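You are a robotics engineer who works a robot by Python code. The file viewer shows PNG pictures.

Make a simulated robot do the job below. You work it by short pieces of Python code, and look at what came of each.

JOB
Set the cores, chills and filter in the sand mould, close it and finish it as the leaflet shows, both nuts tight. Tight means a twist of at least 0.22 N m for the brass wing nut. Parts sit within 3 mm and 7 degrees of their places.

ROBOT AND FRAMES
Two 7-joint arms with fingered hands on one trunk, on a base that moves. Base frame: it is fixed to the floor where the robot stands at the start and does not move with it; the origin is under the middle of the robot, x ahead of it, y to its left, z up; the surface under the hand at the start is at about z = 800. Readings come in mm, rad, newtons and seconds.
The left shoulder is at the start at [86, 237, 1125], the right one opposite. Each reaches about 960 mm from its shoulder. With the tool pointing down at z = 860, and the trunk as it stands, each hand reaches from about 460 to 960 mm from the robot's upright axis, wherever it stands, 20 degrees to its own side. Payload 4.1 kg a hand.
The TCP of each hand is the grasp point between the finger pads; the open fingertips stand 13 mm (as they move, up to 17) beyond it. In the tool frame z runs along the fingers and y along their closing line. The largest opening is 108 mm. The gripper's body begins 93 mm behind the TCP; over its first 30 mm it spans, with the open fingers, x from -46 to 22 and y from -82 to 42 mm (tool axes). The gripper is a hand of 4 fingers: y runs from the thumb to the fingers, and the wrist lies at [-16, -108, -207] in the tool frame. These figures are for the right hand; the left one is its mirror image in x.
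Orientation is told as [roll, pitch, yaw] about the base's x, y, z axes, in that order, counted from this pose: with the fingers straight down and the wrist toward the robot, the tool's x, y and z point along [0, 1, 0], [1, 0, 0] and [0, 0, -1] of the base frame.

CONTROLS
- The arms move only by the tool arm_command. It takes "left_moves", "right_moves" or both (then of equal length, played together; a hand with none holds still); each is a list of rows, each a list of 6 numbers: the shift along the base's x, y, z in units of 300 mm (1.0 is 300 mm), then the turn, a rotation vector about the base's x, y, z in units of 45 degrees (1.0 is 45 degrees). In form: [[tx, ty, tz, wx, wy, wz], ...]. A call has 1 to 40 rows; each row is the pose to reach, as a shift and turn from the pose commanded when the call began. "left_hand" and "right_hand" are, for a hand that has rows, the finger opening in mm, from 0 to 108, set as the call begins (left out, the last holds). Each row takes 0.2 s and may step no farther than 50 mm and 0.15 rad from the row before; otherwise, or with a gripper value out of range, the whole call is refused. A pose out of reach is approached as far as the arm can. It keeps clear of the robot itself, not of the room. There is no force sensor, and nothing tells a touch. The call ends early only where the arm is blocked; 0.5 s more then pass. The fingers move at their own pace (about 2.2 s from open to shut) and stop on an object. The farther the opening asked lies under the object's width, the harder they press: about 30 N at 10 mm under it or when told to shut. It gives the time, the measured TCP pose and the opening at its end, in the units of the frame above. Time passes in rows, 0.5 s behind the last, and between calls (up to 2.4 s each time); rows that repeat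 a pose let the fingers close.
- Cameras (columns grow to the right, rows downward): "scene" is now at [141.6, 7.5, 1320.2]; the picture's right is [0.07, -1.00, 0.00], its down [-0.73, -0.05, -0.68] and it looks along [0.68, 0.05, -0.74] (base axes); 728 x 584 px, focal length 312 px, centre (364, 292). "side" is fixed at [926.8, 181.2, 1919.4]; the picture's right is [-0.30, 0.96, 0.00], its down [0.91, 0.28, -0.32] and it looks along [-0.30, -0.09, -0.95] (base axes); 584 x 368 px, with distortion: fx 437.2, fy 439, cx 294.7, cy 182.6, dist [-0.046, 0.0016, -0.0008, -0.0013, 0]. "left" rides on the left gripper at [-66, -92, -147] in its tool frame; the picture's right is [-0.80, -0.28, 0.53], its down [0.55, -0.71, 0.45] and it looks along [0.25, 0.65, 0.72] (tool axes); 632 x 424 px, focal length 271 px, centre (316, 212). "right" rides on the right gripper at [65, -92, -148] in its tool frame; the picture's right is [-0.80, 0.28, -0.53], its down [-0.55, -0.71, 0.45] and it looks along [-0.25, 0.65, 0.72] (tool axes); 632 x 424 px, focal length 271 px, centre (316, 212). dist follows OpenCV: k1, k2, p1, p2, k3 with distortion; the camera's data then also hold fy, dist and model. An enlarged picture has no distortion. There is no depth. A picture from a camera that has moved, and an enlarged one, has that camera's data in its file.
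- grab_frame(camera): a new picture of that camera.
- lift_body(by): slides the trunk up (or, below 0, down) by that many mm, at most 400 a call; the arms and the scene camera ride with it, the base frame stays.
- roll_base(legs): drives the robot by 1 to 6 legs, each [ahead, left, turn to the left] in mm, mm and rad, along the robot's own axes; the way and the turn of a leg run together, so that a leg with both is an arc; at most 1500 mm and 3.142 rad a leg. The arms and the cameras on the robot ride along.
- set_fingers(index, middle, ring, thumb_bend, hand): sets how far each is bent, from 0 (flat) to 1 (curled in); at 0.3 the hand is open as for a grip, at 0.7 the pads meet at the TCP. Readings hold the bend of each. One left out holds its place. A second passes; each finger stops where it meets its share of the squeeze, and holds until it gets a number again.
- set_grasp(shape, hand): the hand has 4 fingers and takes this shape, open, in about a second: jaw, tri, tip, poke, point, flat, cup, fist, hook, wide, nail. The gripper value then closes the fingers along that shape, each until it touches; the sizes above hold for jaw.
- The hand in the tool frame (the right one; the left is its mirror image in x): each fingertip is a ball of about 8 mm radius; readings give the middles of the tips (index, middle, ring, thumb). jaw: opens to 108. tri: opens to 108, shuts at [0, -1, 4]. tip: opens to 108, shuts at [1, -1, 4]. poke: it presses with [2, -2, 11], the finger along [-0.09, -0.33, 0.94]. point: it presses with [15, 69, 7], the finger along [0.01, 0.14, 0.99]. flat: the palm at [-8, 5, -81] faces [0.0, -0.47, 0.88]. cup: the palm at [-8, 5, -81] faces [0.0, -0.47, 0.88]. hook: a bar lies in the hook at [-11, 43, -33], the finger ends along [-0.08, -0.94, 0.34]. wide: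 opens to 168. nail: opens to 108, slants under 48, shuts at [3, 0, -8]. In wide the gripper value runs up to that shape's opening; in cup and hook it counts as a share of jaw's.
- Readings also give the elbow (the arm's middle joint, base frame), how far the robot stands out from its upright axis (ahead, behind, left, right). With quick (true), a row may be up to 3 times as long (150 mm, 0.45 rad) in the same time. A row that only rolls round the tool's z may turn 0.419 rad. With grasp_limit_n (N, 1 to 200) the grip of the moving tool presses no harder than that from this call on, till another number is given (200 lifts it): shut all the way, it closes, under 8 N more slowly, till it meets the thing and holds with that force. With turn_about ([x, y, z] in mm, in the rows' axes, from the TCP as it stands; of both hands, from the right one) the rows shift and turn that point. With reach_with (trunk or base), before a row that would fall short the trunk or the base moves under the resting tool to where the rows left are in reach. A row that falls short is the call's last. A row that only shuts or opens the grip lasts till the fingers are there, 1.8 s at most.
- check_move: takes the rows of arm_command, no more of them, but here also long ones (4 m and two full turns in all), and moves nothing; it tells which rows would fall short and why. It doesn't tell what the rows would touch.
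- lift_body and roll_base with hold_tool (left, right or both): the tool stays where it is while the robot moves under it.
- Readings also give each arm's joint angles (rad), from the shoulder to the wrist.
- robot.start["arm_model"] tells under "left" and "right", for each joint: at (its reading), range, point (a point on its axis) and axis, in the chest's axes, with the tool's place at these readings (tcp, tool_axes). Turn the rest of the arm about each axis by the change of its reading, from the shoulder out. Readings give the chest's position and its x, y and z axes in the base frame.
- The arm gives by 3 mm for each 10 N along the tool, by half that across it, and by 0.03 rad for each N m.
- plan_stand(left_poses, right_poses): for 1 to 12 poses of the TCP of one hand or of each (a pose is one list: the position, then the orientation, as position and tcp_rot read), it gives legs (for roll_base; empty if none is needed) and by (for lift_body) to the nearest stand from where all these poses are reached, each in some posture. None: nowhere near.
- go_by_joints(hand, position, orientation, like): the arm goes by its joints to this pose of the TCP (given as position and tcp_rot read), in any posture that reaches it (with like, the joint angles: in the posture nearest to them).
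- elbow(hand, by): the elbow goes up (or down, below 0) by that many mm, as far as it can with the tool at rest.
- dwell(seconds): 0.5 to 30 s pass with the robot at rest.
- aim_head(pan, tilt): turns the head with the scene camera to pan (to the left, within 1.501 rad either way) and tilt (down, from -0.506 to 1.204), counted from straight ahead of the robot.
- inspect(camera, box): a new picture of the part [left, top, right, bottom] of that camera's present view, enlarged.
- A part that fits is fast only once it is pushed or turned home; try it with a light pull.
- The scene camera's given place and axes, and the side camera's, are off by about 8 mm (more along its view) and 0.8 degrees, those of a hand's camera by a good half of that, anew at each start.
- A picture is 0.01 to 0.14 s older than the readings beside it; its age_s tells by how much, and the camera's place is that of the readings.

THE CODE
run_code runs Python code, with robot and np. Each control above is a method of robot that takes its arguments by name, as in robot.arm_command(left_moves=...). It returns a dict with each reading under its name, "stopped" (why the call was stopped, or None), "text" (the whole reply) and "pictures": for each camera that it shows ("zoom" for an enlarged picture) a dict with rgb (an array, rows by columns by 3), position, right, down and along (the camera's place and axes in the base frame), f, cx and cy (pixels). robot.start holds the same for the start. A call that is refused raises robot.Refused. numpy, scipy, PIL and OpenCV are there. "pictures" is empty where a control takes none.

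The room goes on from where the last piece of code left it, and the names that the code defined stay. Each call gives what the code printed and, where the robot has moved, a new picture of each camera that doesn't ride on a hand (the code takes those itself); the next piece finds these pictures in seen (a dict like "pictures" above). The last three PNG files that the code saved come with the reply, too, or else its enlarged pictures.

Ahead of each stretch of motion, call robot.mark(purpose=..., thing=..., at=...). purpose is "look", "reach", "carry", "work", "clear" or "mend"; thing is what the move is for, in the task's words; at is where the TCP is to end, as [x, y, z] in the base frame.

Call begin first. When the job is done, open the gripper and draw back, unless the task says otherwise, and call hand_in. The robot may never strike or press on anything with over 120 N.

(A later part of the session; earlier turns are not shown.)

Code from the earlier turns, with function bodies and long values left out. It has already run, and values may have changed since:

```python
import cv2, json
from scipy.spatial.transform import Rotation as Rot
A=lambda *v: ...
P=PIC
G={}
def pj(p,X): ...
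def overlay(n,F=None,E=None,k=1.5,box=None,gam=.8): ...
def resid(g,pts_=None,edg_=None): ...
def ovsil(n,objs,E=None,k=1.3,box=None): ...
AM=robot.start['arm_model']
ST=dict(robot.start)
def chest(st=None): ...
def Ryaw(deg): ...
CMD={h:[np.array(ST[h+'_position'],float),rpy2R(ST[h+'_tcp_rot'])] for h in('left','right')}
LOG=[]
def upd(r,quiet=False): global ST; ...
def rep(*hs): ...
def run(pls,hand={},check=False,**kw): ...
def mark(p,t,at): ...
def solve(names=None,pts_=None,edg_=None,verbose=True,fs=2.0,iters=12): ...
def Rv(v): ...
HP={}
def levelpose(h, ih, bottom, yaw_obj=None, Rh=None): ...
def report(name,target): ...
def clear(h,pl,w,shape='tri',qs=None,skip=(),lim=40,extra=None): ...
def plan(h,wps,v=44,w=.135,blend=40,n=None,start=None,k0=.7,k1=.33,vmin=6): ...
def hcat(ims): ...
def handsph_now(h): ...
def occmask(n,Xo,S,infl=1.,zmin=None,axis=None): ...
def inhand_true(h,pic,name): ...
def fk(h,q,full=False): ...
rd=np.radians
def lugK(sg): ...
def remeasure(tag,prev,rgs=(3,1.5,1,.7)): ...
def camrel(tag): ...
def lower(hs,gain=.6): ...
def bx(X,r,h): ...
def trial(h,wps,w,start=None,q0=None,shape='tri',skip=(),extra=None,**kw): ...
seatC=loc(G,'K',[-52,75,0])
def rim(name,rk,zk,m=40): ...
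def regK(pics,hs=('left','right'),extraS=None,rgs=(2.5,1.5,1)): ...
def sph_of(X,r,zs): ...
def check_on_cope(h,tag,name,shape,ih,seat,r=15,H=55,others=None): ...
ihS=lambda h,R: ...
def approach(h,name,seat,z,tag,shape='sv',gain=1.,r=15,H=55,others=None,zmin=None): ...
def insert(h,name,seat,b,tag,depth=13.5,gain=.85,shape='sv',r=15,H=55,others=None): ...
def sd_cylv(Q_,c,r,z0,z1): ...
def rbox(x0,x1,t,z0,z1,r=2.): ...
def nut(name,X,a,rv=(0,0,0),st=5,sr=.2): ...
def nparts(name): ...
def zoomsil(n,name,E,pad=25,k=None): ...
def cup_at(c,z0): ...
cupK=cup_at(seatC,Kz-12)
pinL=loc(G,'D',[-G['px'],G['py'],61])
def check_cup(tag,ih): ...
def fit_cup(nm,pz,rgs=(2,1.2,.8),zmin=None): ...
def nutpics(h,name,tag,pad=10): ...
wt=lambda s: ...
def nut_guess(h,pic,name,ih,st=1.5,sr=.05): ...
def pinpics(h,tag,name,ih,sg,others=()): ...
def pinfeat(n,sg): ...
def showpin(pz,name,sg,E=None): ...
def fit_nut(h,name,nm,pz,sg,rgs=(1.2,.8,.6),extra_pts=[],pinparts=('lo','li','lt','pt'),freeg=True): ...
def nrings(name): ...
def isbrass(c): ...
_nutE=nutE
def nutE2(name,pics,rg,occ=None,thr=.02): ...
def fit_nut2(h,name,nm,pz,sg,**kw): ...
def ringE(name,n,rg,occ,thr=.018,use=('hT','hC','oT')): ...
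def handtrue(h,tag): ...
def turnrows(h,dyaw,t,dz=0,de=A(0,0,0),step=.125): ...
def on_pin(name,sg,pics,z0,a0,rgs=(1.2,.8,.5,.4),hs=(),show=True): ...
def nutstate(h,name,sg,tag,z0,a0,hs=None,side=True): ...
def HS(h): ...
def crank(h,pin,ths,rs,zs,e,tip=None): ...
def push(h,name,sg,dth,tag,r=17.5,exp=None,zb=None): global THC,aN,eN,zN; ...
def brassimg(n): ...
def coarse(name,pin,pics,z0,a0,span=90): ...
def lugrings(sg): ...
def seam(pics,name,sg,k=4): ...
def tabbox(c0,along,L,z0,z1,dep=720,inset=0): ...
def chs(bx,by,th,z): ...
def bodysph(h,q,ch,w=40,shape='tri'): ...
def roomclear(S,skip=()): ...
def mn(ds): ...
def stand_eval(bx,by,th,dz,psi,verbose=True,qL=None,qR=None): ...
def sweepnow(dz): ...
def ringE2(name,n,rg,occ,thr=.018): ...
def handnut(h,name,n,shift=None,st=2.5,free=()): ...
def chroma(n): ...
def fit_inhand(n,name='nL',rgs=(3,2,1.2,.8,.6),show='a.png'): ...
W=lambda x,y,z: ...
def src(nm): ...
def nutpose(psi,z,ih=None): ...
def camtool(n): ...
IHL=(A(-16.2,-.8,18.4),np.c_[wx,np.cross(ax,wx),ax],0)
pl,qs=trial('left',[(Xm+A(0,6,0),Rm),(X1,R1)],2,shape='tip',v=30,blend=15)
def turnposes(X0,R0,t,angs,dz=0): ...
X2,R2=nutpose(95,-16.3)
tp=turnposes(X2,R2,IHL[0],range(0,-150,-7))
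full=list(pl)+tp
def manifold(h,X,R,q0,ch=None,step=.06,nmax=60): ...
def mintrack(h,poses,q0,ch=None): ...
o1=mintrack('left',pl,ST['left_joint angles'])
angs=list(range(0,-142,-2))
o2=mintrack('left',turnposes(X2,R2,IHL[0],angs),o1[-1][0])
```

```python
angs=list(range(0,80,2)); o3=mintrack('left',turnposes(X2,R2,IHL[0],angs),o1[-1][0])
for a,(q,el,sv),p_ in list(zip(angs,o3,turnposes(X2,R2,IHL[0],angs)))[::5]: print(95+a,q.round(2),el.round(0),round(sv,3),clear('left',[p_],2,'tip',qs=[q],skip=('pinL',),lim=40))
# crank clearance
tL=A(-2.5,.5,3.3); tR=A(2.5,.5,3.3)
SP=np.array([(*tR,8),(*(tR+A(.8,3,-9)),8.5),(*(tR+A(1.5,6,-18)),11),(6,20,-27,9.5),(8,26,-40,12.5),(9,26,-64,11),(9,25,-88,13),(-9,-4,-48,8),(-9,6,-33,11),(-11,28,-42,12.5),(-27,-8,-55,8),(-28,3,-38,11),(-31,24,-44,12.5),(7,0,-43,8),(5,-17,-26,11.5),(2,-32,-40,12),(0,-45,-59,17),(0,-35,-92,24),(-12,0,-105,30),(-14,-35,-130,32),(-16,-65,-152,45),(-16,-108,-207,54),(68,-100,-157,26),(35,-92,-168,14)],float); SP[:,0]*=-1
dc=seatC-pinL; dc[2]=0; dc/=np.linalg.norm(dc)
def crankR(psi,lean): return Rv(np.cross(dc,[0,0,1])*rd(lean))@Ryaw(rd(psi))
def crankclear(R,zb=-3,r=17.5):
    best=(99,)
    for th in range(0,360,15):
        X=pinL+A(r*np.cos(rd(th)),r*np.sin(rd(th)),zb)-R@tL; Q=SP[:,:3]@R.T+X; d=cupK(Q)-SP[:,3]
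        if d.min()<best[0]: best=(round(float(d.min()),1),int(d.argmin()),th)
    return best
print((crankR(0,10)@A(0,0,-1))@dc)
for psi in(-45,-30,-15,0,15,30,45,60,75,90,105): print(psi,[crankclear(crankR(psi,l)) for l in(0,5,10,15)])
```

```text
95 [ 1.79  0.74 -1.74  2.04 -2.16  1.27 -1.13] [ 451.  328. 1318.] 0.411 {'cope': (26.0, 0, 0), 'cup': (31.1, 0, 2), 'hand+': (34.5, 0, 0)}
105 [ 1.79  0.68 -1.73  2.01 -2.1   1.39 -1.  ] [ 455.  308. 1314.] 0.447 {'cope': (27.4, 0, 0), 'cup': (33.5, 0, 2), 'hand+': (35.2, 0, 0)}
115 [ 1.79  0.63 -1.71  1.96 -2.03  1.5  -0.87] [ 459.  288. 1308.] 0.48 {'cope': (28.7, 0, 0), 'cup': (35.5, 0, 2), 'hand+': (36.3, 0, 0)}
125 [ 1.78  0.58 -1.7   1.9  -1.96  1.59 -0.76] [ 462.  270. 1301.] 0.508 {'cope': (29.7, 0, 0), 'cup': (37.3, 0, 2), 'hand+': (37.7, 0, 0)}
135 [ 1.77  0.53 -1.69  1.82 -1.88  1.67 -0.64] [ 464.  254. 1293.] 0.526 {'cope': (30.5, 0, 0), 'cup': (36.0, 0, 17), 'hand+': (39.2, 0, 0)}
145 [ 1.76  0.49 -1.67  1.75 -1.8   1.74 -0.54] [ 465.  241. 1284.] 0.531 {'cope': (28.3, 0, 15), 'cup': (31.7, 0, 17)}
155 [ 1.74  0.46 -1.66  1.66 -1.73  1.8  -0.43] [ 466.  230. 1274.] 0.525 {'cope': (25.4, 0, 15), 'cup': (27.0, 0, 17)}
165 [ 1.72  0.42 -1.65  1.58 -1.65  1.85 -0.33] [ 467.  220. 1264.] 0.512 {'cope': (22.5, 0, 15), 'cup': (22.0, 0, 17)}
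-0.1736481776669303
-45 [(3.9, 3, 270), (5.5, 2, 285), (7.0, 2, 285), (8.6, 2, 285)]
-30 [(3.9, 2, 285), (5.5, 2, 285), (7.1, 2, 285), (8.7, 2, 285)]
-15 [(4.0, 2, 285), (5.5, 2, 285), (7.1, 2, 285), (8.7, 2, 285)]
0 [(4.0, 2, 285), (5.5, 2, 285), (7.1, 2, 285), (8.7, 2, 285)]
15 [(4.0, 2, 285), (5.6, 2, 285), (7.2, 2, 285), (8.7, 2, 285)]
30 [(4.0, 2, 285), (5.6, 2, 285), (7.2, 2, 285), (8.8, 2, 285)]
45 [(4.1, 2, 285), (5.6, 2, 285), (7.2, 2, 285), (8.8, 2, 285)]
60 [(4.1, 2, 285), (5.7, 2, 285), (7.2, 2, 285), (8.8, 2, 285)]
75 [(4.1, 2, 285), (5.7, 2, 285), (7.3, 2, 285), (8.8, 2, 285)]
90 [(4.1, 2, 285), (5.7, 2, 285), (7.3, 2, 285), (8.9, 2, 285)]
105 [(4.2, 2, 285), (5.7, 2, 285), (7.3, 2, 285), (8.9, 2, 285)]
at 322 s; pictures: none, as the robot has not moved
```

```python
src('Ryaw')
def nutpose(psi,z,ih=None): return levelpose('left',ih or IHL,pinL+A(0,0,z),Rh=Ryaw(psi))
def crankR(psi,lean): return Rv(np.cross([0,0,1],-dc)*rd(lean))@Ryaw(psi)
print('lean check (tool -z toward cup should be <0)',(crankR(0,10)@A(0,0,-1))@dc)
X1,R1=nutpose(95,6); Xm,Rm=nutpose(92,26); print(X1,R1,Xm)
pl,qs=trial('left',[(Xm+A(0,8,0),Rm),(X1,R1)],2,shape='tip',v=30,blend=15)
X2,R2=nutpose(95,-16.3)
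o1=mintrack('left',pl,ST['left_joint angles']); angs=list(range(0,-142,-2)); tp=turnposes(X2,R2,IHL[0],angs); o2=mintrack('left',tp,o1[-1][0])
for a,(q,el,sv),p_ in list(zip(angs,o2,tp))[::5]: print(95+a,q.round(2),el.round(0),round(sv,3),clear('left',[p_],2,'tip',qs=[q],skip=('pinL',),lim=40))
for psi in(-45,-30,-15,0,15,30,45,60,75,90,105): print(psi,[crankclear(crankR(psi,l)) for l in(0,5,10,15)])
for X,R in pl: print((X+R@IHL[0]-pinL).round(1))
```

```text
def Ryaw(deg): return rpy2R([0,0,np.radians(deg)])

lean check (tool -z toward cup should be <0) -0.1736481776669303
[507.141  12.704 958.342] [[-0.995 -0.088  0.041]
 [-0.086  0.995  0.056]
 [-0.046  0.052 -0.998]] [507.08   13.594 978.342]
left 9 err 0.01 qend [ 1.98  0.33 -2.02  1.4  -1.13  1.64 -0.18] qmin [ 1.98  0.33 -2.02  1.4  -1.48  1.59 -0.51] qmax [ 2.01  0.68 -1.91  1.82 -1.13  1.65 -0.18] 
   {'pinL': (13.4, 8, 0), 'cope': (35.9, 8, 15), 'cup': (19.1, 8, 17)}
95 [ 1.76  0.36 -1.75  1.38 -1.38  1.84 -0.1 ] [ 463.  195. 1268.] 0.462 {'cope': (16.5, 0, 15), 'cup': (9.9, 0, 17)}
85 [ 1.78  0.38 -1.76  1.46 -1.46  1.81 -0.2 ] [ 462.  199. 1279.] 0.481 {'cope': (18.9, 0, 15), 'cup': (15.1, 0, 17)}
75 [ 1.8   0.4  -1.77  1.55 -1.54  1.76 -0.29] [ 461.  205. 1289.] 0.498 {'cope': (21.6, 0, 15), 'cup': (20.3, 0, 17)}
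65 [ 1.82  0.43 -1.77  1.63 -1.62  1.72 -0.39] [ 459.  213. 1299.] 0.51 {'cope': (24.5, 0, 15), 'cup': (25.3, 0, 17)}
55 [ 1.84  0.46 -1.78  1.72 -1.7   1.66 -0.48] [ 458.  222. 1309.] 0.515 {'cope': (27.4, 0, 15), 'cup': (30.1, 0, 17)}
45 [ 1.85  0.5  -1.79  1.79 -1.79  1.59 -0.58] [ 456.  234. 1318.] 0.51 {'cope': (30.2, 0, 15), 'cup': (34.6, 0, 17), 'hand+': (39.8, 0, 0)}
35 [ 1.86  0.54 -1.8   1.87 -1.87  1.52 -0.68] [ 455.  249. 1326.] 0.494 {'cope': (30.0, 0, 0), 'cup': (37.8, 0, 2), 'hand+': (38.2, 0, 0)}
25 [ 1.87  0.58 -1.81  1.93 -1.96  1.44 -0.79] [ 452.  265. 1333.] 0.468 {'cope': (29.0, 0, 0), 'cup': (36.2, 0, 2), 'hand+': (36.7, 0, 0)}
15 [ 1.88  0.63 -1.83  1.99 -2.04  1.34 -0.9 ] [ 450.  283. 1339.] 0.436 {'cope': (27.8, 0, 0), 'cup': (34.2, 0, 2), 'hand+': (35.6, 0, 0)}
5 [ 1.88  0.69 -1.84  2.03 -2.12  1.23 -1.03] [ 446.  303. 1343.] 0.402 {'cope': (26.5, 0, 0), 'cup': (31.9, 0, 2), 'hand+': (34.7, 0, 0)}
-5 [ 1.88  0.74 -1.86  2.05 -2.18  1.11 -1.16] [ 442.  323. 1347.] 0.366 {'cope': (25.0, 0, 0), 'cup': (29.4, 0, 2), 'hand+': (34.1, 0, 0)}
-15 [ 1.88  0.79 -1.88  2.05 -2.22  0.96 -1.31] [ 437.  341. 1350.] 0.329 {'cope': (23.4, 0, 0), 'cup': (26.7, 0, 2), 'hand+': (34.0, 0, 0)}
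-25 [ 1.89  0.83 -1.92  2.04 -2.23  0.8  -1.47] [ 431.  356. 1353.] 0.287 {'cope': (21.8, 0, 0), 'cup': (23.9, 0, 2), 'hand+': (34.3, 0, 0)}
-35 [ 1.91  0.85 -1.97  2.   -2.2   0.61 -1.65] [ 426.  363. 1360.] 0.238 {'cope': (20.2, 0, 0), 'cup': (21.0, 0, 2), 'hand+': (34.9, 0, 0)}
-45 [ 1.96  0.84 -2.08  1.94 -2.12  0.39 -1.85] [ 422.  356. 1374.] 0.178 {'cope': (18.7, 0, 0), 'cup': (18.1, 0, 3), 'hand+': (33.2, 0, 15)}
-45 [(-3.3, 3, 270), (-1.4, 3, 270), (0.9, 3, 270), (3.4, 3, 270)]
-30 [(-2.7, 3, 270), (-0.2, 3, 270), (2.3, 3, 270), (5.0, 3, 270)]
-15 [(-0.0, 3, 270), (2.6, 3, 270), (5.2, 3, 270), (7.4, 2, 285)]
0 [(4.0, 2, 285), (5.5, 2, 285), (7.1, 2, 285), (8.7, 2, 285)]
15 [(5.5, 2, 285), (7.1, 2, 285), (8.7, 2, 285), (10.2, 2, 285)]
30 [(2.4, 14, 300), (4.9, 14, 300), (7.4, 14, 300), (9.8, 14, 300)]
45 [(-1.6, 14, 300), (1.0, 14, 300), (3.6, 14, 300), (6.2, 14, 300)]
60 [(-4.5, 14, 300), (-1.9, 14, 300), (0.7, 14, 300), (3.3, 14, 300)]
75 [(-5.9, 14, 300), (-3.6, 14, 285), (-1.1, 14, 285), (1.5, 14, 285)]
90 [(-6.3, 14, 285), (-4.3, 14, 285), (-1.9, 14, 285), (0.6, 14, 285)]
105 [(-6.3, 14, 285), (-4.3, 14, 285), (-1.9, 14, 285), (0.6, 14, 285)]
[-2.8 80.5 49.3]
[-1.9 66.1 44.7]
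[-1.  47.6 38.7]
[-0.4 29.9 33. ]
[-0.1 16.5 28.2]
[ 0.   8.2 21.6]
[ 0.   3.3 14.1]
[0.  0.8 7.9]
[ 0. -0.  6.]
at 322 s; pictures: none, as the robot has not moved
```

```python
X1,R1=nutpose(86,6); Xm,Rm=nutpose(84,26)
pl,qs=trial('left',[(Xm+A(0,8,0),Rm),(X1,R1)],2,shape='tip',v=30,blend=15)
mark('carry','left wing nut onto the left pin',nutpose(86,-14.4)[0])
run({'left':pl}); rep('left')
nm,pz=pinpics('left','123','nL',IHL,+1); print(pz)
b=fit_nut('left','nL',nm,pz,+1)
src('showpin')
```

```text
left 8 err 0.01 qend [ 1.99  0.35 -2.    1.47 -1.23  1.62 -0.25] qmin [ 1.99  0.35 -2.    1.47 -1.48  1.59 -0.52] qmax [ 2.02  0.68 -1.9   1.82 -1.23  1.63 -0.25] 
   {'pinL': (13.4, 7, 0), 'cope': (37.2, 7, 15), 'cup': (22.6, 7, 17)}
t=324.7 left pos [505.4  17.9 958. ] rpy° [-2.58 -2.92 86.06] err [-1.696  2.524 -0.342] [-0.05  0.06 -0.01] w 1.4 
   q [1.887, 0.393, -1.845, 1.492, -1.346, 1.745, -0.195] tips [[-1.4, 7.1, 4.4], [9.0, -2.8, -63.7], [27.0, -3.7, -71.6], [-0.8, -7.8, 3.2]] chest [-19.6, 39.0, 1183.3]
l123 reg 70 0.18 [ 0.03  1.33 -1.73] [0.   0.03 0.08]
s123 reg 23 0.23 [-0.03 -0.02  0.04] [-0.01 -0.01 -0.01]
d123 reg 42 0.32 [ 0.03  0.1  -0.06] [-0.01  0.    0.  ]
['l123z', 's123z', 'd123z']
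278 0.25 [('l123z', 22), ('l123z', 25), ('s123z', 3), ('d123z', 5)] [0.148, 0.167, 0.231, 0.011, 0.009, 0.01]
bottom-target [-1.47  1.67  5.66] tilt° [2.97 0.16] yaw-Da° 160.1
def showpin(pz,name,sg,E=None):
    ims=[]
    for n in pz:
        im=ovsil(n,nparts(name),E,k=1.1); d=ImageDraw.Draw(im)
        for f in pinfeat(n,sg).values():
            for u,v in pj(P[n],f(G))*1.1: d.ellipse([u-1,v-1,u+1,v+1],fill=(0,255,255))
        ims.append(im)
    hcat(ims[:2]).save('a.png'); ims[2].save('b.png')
at 325 s; pictures: scene, side, a.png, b.png
```

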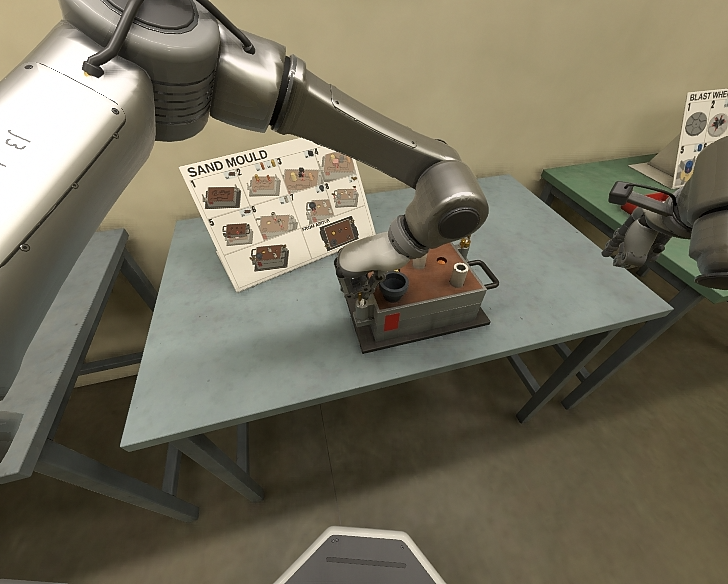

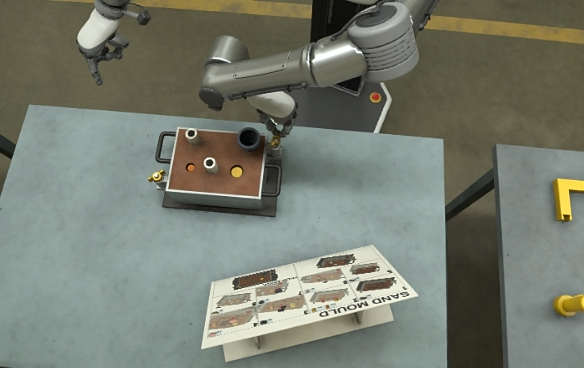

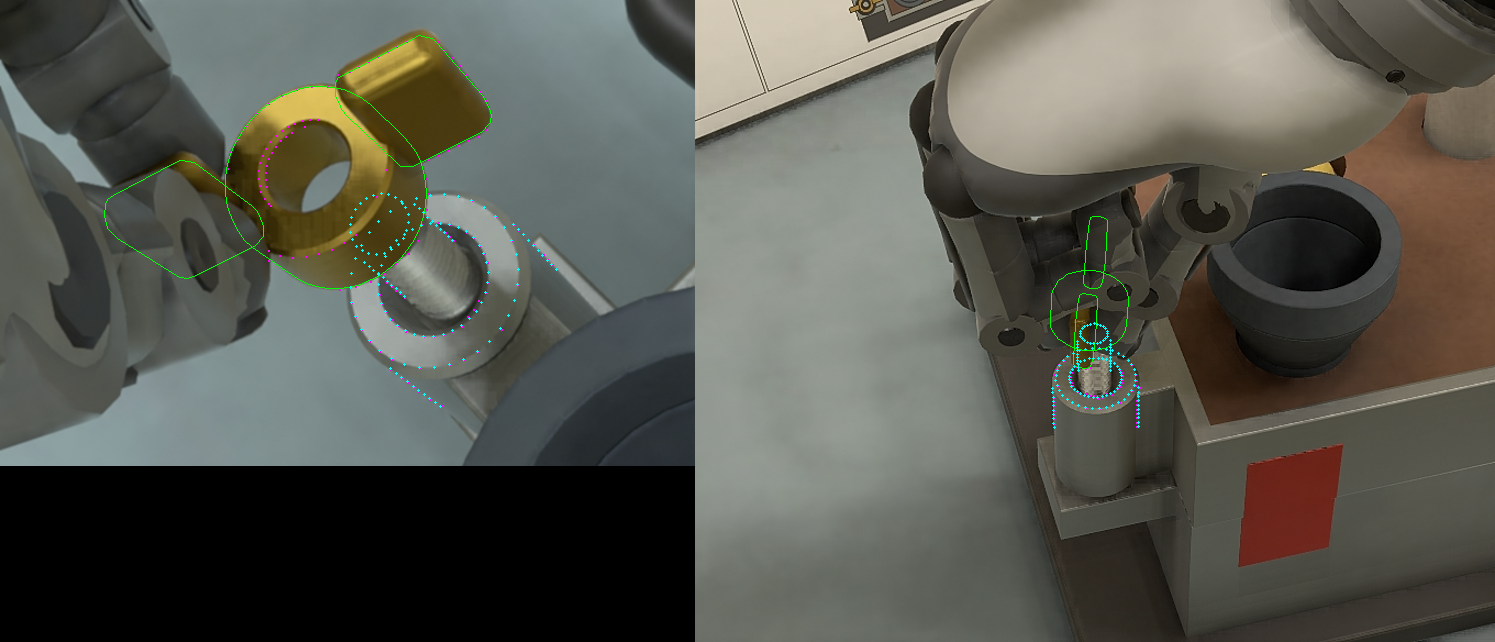

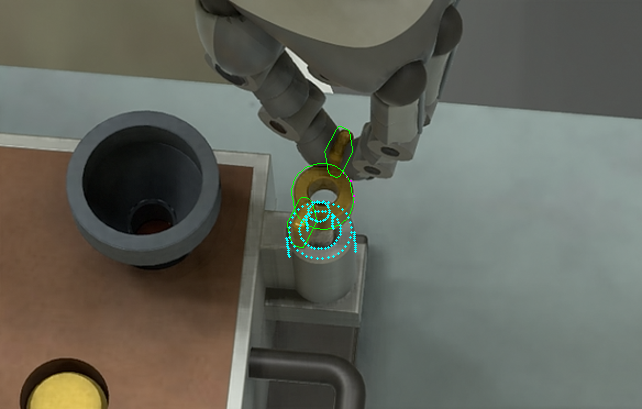

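```python
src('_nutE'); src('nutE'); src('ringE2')
nut_guess('left','l123','nL',IHL,st=2.5)
ih=fit_inhand('l123z'); report('nL',pinL)
```

```text
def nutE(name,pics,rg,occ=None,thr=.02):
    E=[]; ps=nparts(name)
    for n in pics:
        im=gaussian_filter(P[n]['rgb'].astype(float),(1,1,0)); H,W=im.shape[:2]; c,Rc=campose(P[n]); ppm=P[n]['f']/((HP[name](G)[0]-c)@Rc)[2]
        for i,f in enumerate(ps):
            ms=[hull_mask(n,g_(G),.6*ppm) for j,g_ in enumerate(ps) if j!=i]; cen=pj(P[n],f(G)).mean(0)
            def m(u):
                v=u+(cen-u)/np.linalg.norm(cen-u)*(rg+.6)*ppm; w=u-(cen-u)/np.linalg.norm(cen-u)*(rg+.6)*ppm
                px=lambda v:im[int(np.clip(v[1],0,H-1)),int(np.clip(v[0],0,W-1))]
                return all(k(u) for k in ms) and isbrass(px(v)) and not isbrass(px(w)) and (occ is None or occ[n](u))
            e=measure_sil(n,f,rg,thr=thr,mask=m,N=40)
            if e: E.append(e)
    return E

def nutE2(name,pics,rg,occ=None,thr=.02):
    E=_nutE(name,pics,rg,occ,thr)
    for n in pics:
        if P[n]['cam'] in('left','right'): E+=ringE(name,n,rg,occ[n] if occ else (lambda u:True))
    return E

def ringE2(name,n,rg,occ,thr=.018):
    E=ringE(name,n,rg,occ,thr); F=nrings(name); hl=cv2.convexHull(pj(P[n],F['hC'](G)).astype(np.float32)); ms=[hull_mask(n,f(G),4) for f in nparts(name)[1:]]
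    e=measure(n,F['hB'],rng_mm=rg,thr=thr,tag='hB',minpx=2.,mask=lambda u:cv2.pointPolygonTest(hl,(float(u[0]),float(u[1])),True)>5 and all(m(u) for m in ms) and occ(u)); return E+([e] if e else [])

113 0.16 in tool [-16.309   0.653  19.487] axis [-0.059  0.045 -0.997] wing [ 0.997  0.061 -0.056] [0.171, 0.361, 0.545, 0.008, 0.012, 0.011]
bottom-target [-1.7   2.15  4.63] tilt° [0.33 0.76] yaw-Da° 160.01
at 325 s; pictures: a.png
```

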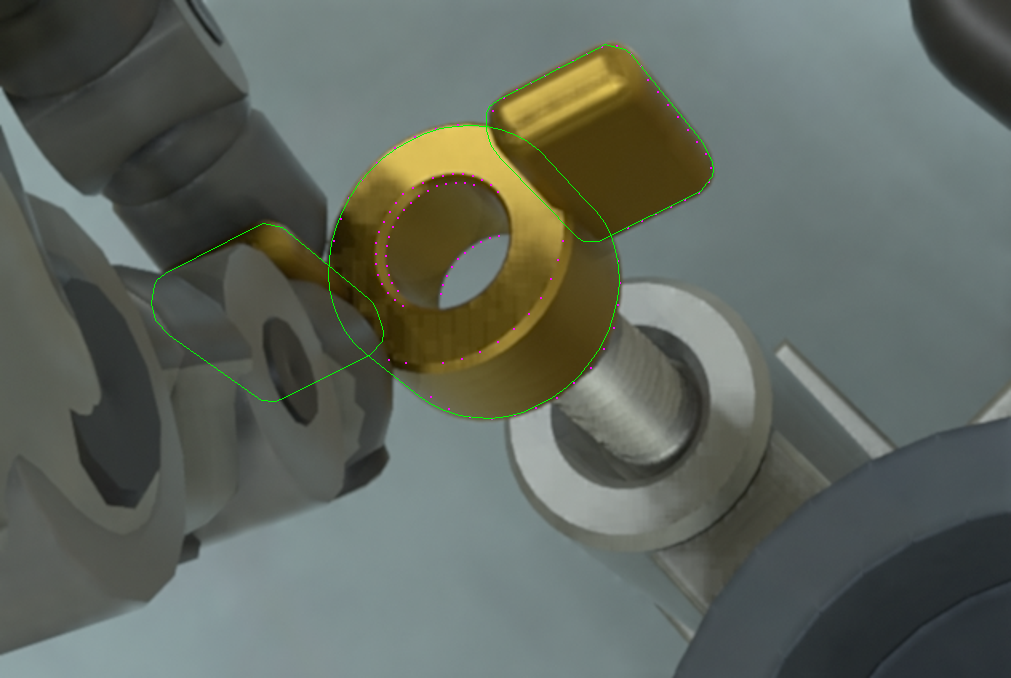

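```python
def fit_joint(tag,name='nL',rgs=(1.,.7,.6)):
    n='l'+tag+'z'; d='d'+tag+'z'; nc=chroma(n); dc_=chroma(d); nm=[name+k for k in 'xyzuva']; S=handsph_now('left')
    for rg in rgs:
        occ={nc:occmask(n,HP[name](G)[0]-A(0,0,10),S,infl=-1.5),dc_:occmask(d,HP[name](G)[0]-A(0,0,6),S,infl=-1.5)}; occ[d]=occ[dc_]
        E=_nutE(name,[nc],rg,occ)+ringE2(name,n,rg,occ[nc])+_nutE(name,[dc_],rg+.6,occ)
        sd=solve(nm,[],E,verbose=False,fs=3)
    print([(e['pic'],len(e['uv']),np.median(resid(G,[],[e])).round(2)) for e in E],[round(float(sd[k]),3) for k in nm]); b=report(name,pinL)
    EE=E+[dict(e,pic=e['pic'][:-1]) for e in E if e['pic'][-1]=='c']
    q=pj(P[d],(HP[name](G)[0])[None])[0].astype(int); bx=(q[0]-80,q[1]-80,q[0]+80,q[1]+80)
    im2=ovsil(d,nparts(name),EE,k=4,box=bx); im2b=overlay(d,None,None,k=4,box=bx)
    hcat([im2,im2b]).save('b.png'); ovsil(n,nparts(name),EE,k=1.6).save('a.png'); return b
b=fit_joint('123')
```

```text
[('l123zc', 22, np.float64(-0.26)), ('l123zc', 27, np.float64(0.12)), ('l123z', 22, np.float64(-0.18)), ('l123z', 18, np.float64(-0.14)), ('l123z', 13, np.float64(-0.21)), ('l123z', 10, np.float64(0.08)), ('d123zc', 27, np.float64(0.5)), ('d123zc', 4, np.float64(1.64)), ('d123zc', 22, np.float64(0.26))] [0.086, 0.074, 0.097, 0.006, 0.008, 0.005]
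bottom-target [-1.71  2.1   4.63] tilt° [0.09 1.02] yaw-Da° 160.01
at 325 s; pictures: b.png, a.png
```

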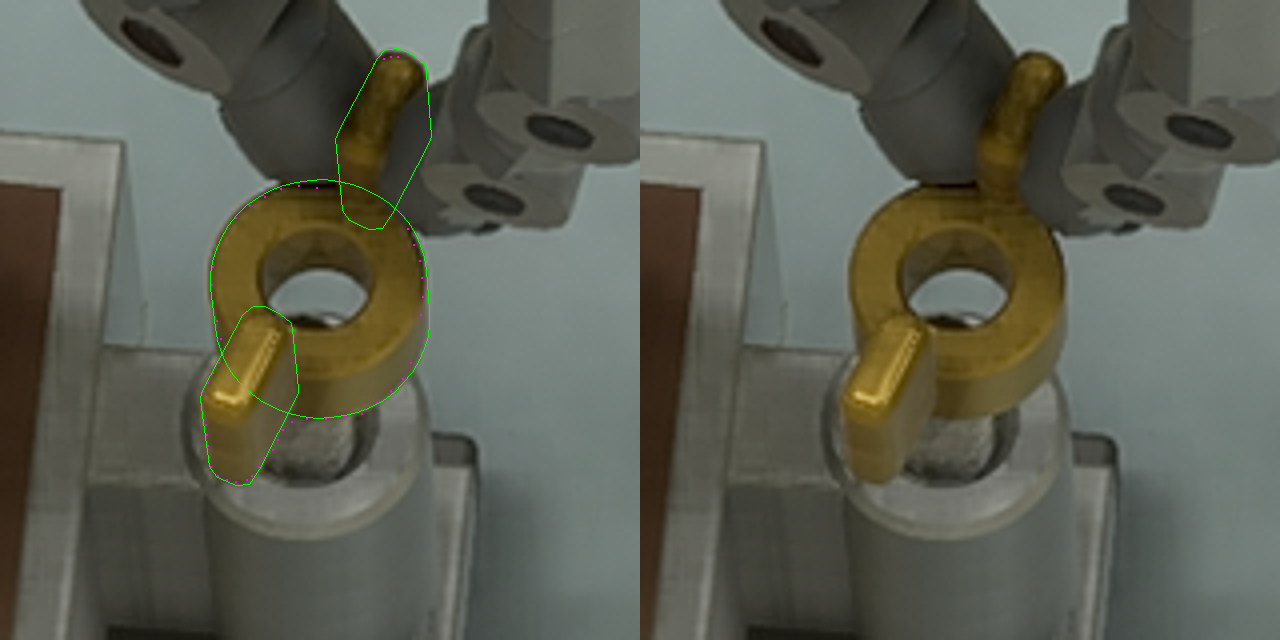

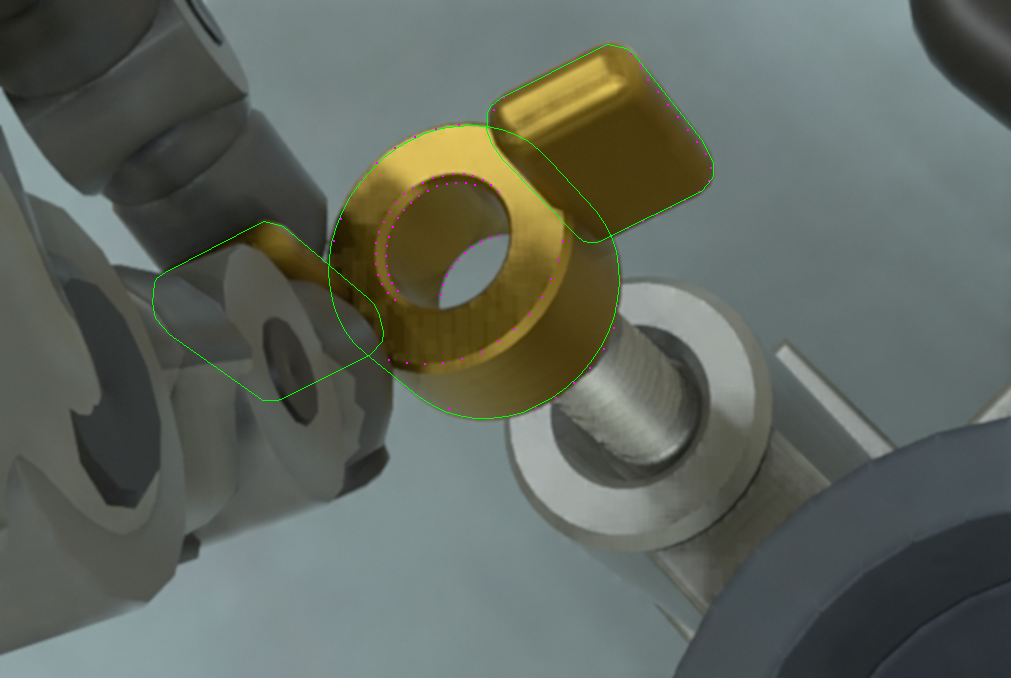

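```python
IHL=inhand_true('left','l123z','nL')
X,R=CMD['left']; Xn=X+A(1.7,-1.9,-3.0)
run({'left':[(X+(Xn-X)*A(.8,.8,.5),R),(Xn,R)]}); rep('left')
def measL(tag):
    nm,pz=pinpics('left',tag,'nL',IHL,+1); fit_nut('left','nL',nm,pz,+1)
    nut_guess('left','l'+tag,'nL',IHL,st=2.5); fit_inhand('l'+tag+'z',show=None); return fit_joint(tag)
b=measL('124')
```

```text
t=325.6 left pos [507.2  15.1 955.5] rpy° [-2.52 -2.98 86.23] err [-1.596  1.624  0.158] [0.01 0.12 0.17] w 1.4 
   q [1.881, 0.384, -1.845, 1.48, -1.347, 1.745, -0.197] tips [[-1.4, 7.1, 4.4], [9.0, -2.8, -63.7], [27.0, -3.7, -71.6], [-0.8, -7.8, 3.2]] chest [-19.6, 39.0, 1183.3]
l124 reg 59 0.11 [1.1  1.27 0.8 ] [-0.01 -0.    0.03]
s124 reg 24 0.18 [ 0.02 -0.01  0.03] [-0. -0. -0.]
d124 reg 41 0.33 [ 0.03  0.1  -0.06] [-0.01  0.    0.  ]
270 0.3 [('l124z', 22), ('l124z', 22), ('s124z', 10), ('d124z', 18), ('d124z', 3), ('d124z', 14)] [0.114, 0.102, 0.145, 0.007, 0.008, 0.005]
bottom-target [-1.04  0.16  1.09] tilt° [1.37 4.07] yaw-Da° 161.54
112 0.17 in tool [-15.204   0.258  18.208] axis [-0.065  0.043 -0.997] wing [ 0.996  0.061 -0.062] [0.173, 0.36, 0.544, 0.008, 0.012, 0.011]
[('l124zc', 23, np.float64(-0.27)), ('l124zc', 27, np.float64(0.05)), ('l124z', 21, np.float64(-0.17)), ('l124z', 17, np.float64(-0.21)), ('l124z', 13, np.float64(-0.08)), ('l124z', 10, np.float64(0.03)), ('d124zc', 27, np.float64(0.38)), ('d124zc', 4, np.float64(0.68)), ('d124zc', 22, np.float64(0.12))] [0.085, 0.073, 0.096, 0.006, 0.008, 0.005]
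bottom-target [-0.79  0.08  1.31] tilt° [0.43 0.74] yaw-Da° 160.04
at 326 s; pictures: scene, side, b.png, a.png
```

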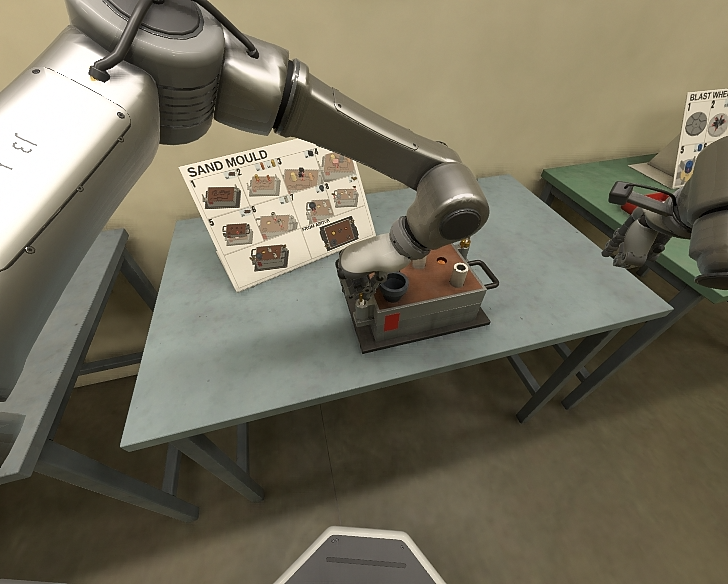

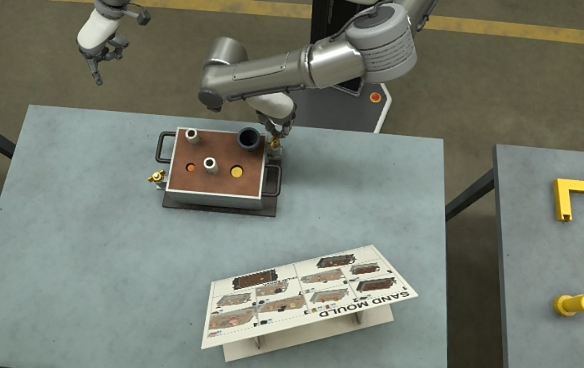

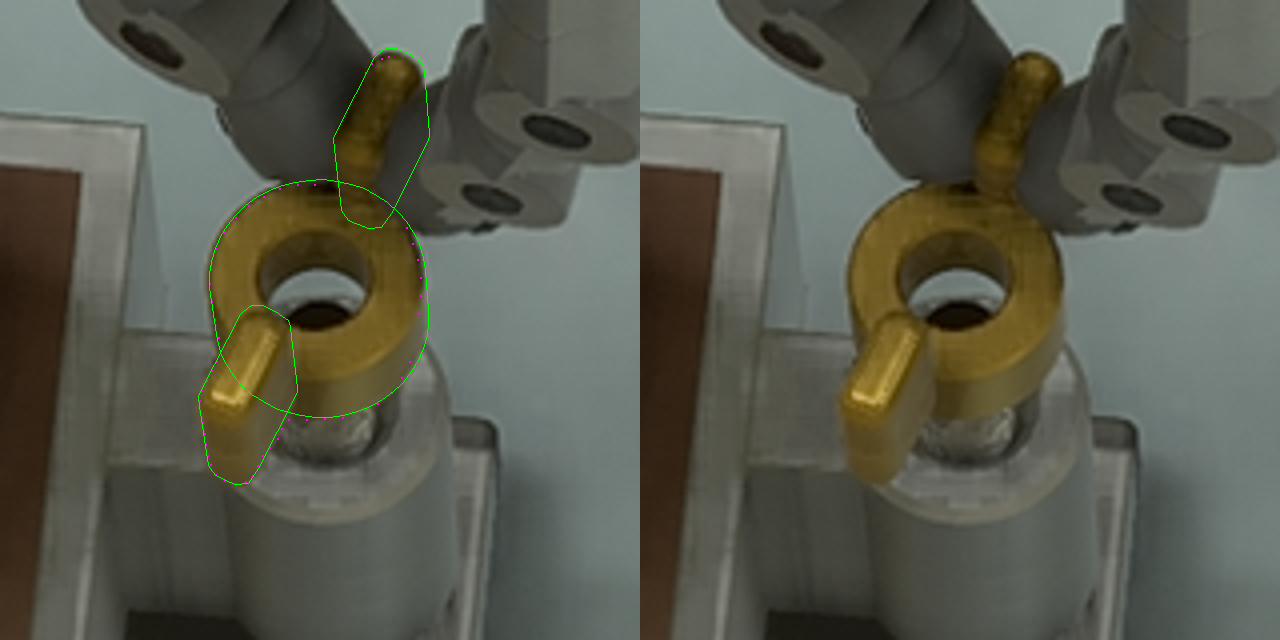

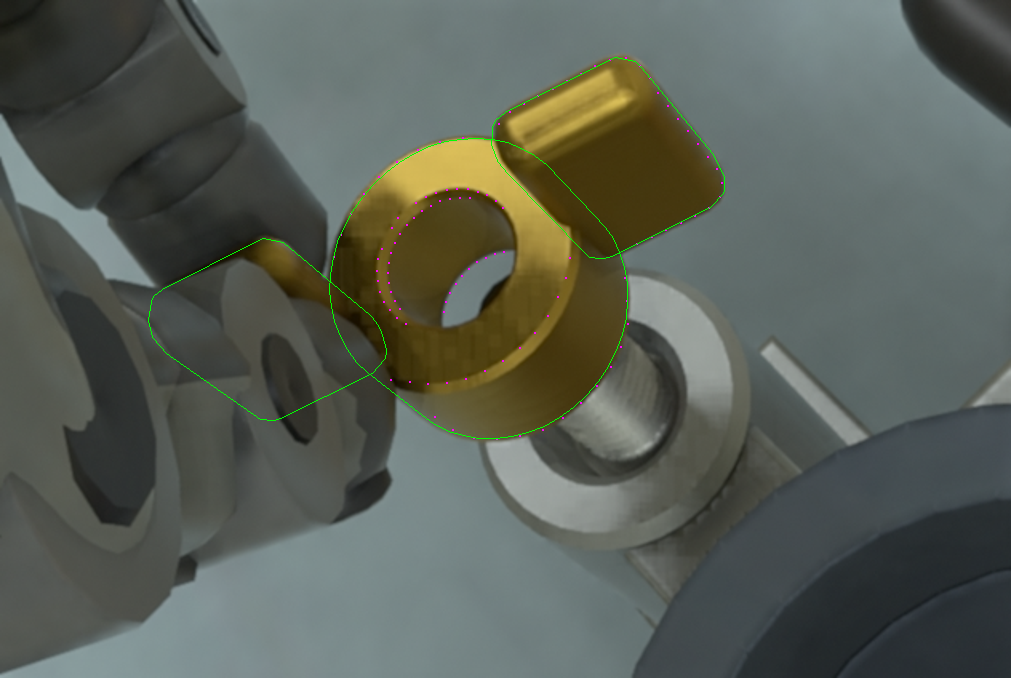

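```python
X,R=CMD['left']; Xa=X+A(.75,.2,0)
run({'left':[(Xa+A(0,0,z),R) for z in(-.5,-2.,-4.,-6.,-7.)]}); rep('left')
IHL=(A(-15.9,.2,18.7),IHL[1],0)
b=measL('125')
```

```text
t=327.1 left pos [507.8  14.6 947.6] rpy° [-2.52 -2.98 86.23] err [-1.746  0.924 -0.742] [0.01 0.12 0.17] w 1.6 
   q [1.869, 0.377, -1.852, 1.47, -1.356, 1.737, -0.199] tips [[-1.4, 7.1, 4.4], [9.0, -2.8, -63.7], [27.0, -3.7, -71.6], [-0.8, -7.8, 3.2]] chest [-19.8, 39.0, 1183.3]
l125 reg 69 0.12 [-0.2   0.23 -0.87] [ 0.   -0.02  0.01]
s125 reg 15 0.25 [-0.08  0.    0.08] [-0.01 -0.02  0.  ]
d125 reg 40 0.33 [ 0.03  0.09 -0.05] [-0.01  0.    0.  ]
274 0.26 [('l125z', 21), ('l125z', 28), ('s125z', 8), ('d125z', 22), ('d125z', 4), ('d125z', 13)] [0.113, 0.101, 0.141, 0.007, 0.007, 0.005]
bottom-target [ 0.42  0.07 -6.17] tilt° [0.63 2.98] yaw-Da° 160.24
100 0.2 in tool [-15.801   0.779  20.256] axis [-0.099  0.043 -0.994] wing [ 0.994  0.053 -0.097] [0.176, 0.359, 0.544, 0.009, 0.013, 0.011]
[('l125zc', 24, np.float64(-0.26)), ('l125zc', 28, np.float64(0.1)), ('l125z', 19, np.float64(-0.14)), ('l125z', 12, np.float64(-0.2)), ('l125z', 12, np.float64(-0.1)), ('l125z', 3, np.float64(0.25)), ('d125zc', 27, np.float64(0.37)), ('d125zc', 4, np.float64(0.61)), ('d125zc', 22, np.float64(0.14))] [0.089, 0.075, 0.103, 0.006, 0.009, 0.005]
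bottom-target [ 0.6   0.02 -6.09] tilt° [0.29 2.06] yaw-Da° 160.22
at 327 s; pictures: scene, side, b.png, a.png
```

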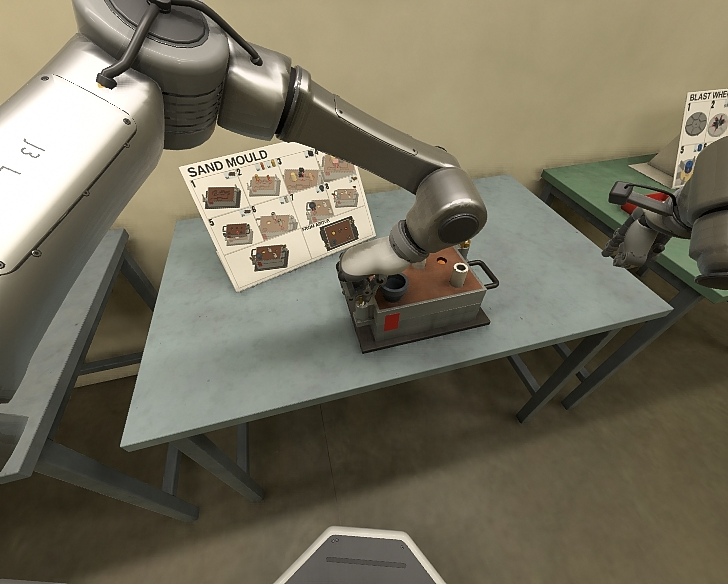

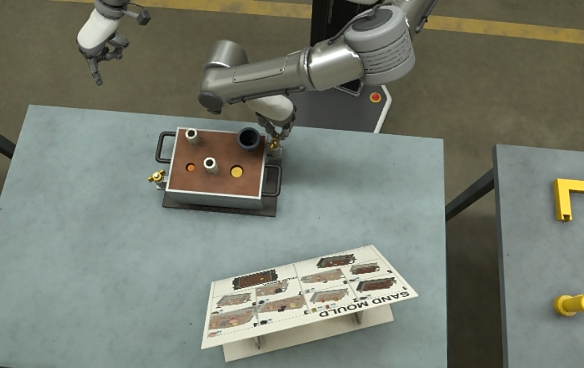

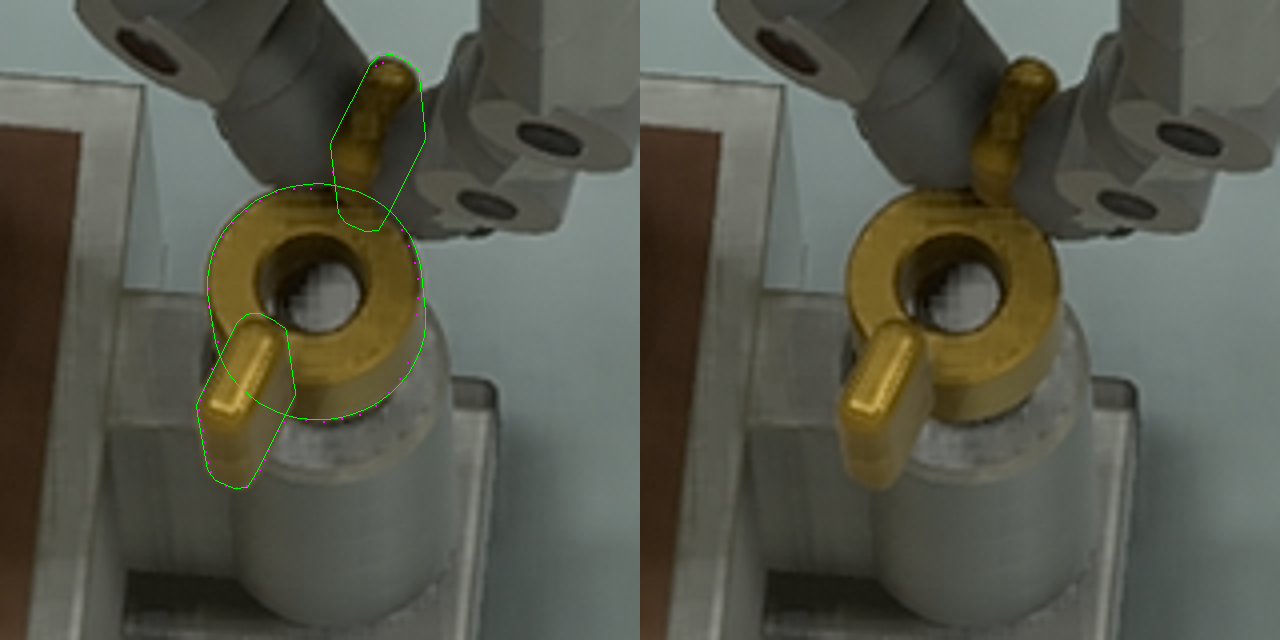

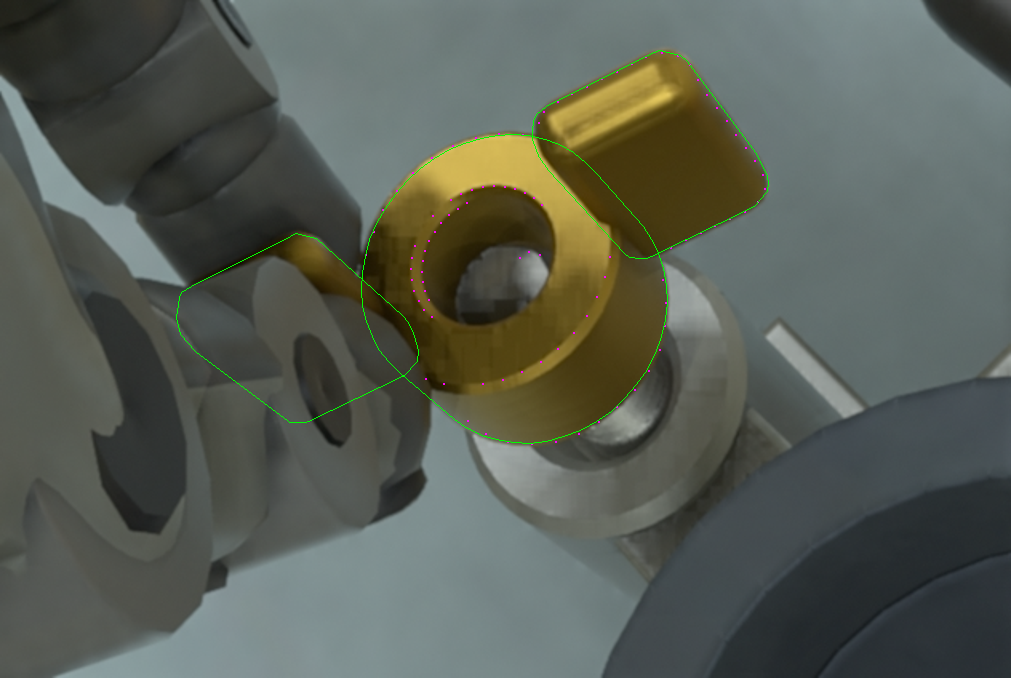

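```python
X,R=CMD['left']; tN=A(-16.0,.3,19.2)
down=[(X+A(-.2,0,z),R) for z in(-2.5,-5.5,-8.2,-9.6)]
CMD['left']=[down[-1][0].copy(),R.copy()]; tr=turnrows('left',-110,tN,dz=-.5); CMD['left']=[X,R]
print(len(tr),clear('left',down+tr,2,'tip',skip=('pinL',)))
mark('work','left wing nut: start it on the thread',tr[-1][0])
run({'left':down+tr}); rep('left')
zN,aN,eN=nutstate('left','nL',+1,'126',-14.7,172.7-110)
```

```text
17 {'cope': (19.2, 3, 15), 'cup': (11.9, 3, 17), 'hand+': (34.9, 18, 0)}
t=331.8 left pos [529.   29.8 937.9] rpy° [ -2.75  -2.92 -24.18] err [-2.952  0.098 -0.342] [-0.08  0.1  -0.25] w 2.1 
   q [1.974, 0.796, -2.002, 2.058, -2.246, 0.759, -1.367] tips [[-1.4, 7.1, 4.4], [9.0, -2.8, -63.7], [27.0, -3.7, -71.6], [-0.8, -7.8, 3.2]] chest [-19.9, 38.4, 1181.0]
l126 reg 106 0.27 [-0.98  2.31  0.96] [-0.07 -0.04  0.03]
true-cmd [-2.69   2.668 -1.709] [-0.    0.11 -0.22] tcp-pin [ 5.168 18.045  1.843]
n [('l', 19), ('l', 27), ('s', 14), ('s', 16)] nut-pin [ -0.07  -0.05 -15.15] gap 3.51 a 68.2 sd 0.35 0.51
true-cmd [-2.38  2.3  -2.34] tip [-1.4  7.1  4.4] ball r 17.5 th 49.0 z over hub bottom 12.4
at 332 s; pictures: scene, side, a.png
```

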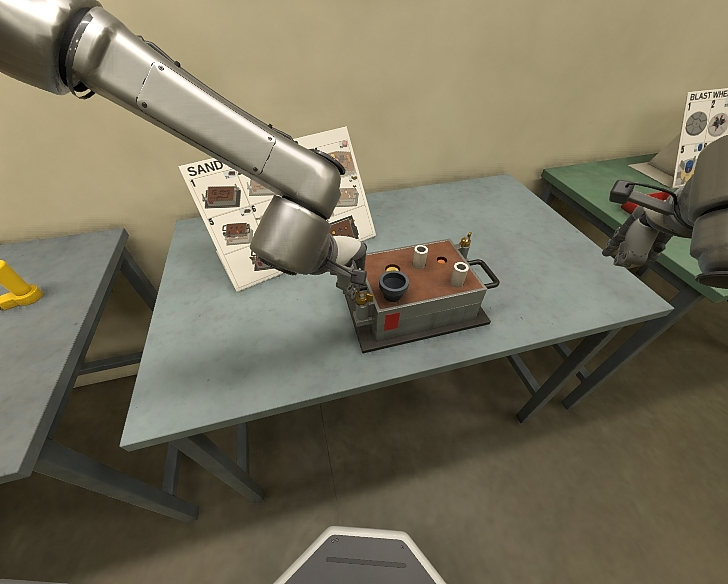

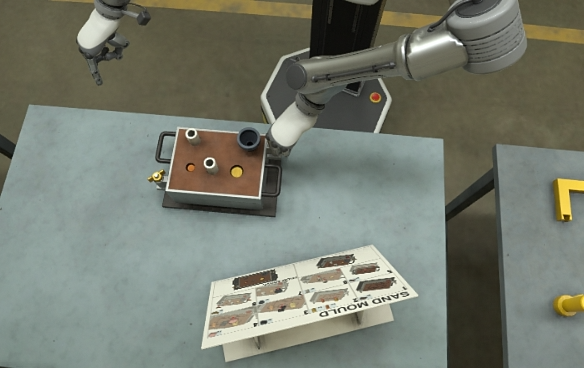

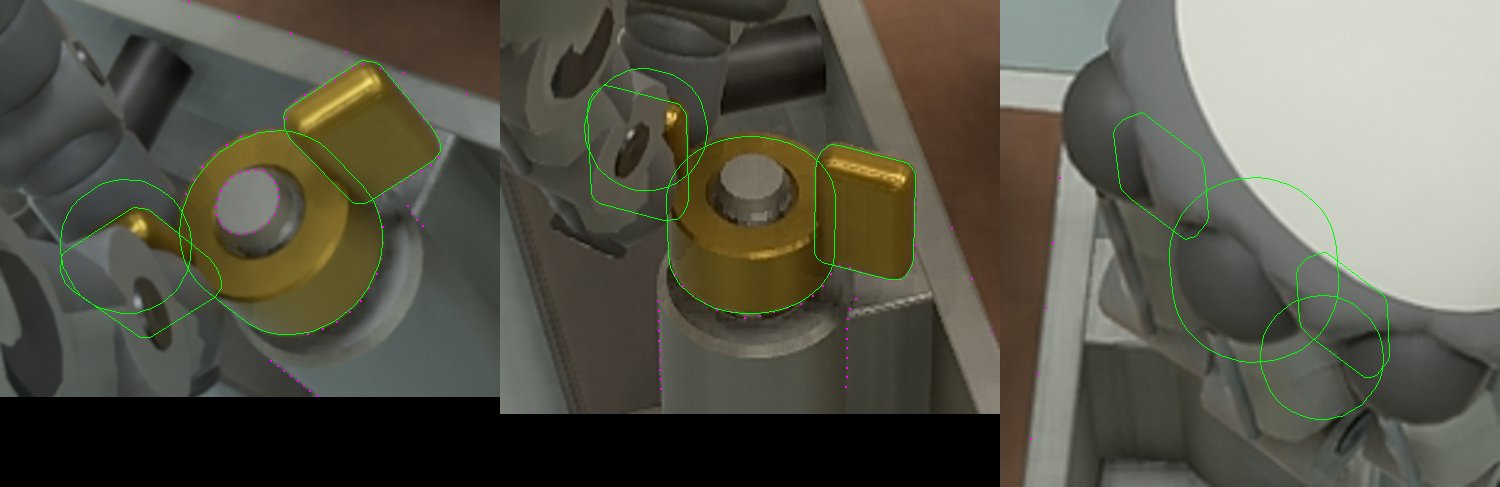

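```python
X,R=CMD['left']; RC=crankR(14,8); E0=A(-1.8,2.0,-1.0); TH0=aN+78
Xh=pinL+A(17.3*np.cos(rd(TH0)),17.3*np.sin(rd(TH0)),36)-RC@tL-E0
pl=plan('left',[(X+A(0,0,20),R),(Xh,RC)],v=25,blend=12); print(len(pl),Xh,clear('left',pl,16,'tip',skip=('pinL',)))
for X_,R_ in pl: print((X_-X).round(1),round(np.degrees(Rot.from_matrix(R_@R.T).magnitude()),1))
mark('clear','left wing nut: let go of the wing',Xh)
run({'left':[(X,R)]},{'left':16})
print(ST['left_gripper_width'],ST['left_fingertips'])
run({'left':pl},grasp_limit_n=200)
mark('reach','left wing nut: fingertip behind its wing',Xh-A(0,0,35))
upd(robot.set_grasp(shape='poke',hand='left')); rep('left')
zN,aN,eN=nutstate('left','nL',+1,'127',zN,aN)
```

```text
8 [510.32   24.679 974.609] {'cope': (24.8, 0, 0), 'cup': (21.7, 0, 2), 'hand+': (36.7, 0, 0)}
[0.  0.  5.4] 0.0
[-2.7 -0.6 19.4] 0.1
[-5.  -1.2 22.9] 7.2
[-8.2 -1.9 26.1] 14.3
[-12.1  -2.8  29.2] 21.4
[-16.1  -3.7  32.2] 28.5
[-20.1  -4.7  35.2] 35.6
[-21.6  -5.   36.4] 38.3
17.9 [[-0.1, 16.5, 3.8], [8.7, -4.0, -53.1], [26.9, -8.7, -59.7], [0.4, -17.0, 3.1]]
t=336.8 left pos [511.4  26.3 974. ] rpy° [-8.19  0.   13.81] err [ 1.08   1.621 -0.609] [-0.21  0.06 -0.2 ] w 0.3 
   q [2.019, 0.707, -1.89, 2.058, -1.967, 1.178, -0.86] tips [[-2.1, 7.2, 4.6], [9.2, -3.7, -49.3], [27.4, -7.0, -54.1], [-7.7, 0.1, -42.9]] chest [-20.4, 37.9, 1182.6]
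l127 reg 102 0.26 [-0.85  0.77  0.28] [ 0.07  0.02 -0.01]
true-cmd [ 0.888  2.586 -0.806] [-0.24 -0.01 -0.23] tcp-pin [-12.887  12.939  39.113]
n [('l', 22), ('l', 8), ('l', 18), ('s', 23), ('s', 21), ('s', 28), ('d', 21), ('d', 19), ('d', 28)] nut-pin [ -0.03   0.03 -14.85] gap 3.81 a 67.5 sd 0.1 0.16
true-cmd [ 0.83  2.69 -1.18] tip [-2.1  7.2  4.6] ball r 13.2 th 113.6 z over hub bottom 49.4
at 337 s; pictures: scene, side, a.png
```

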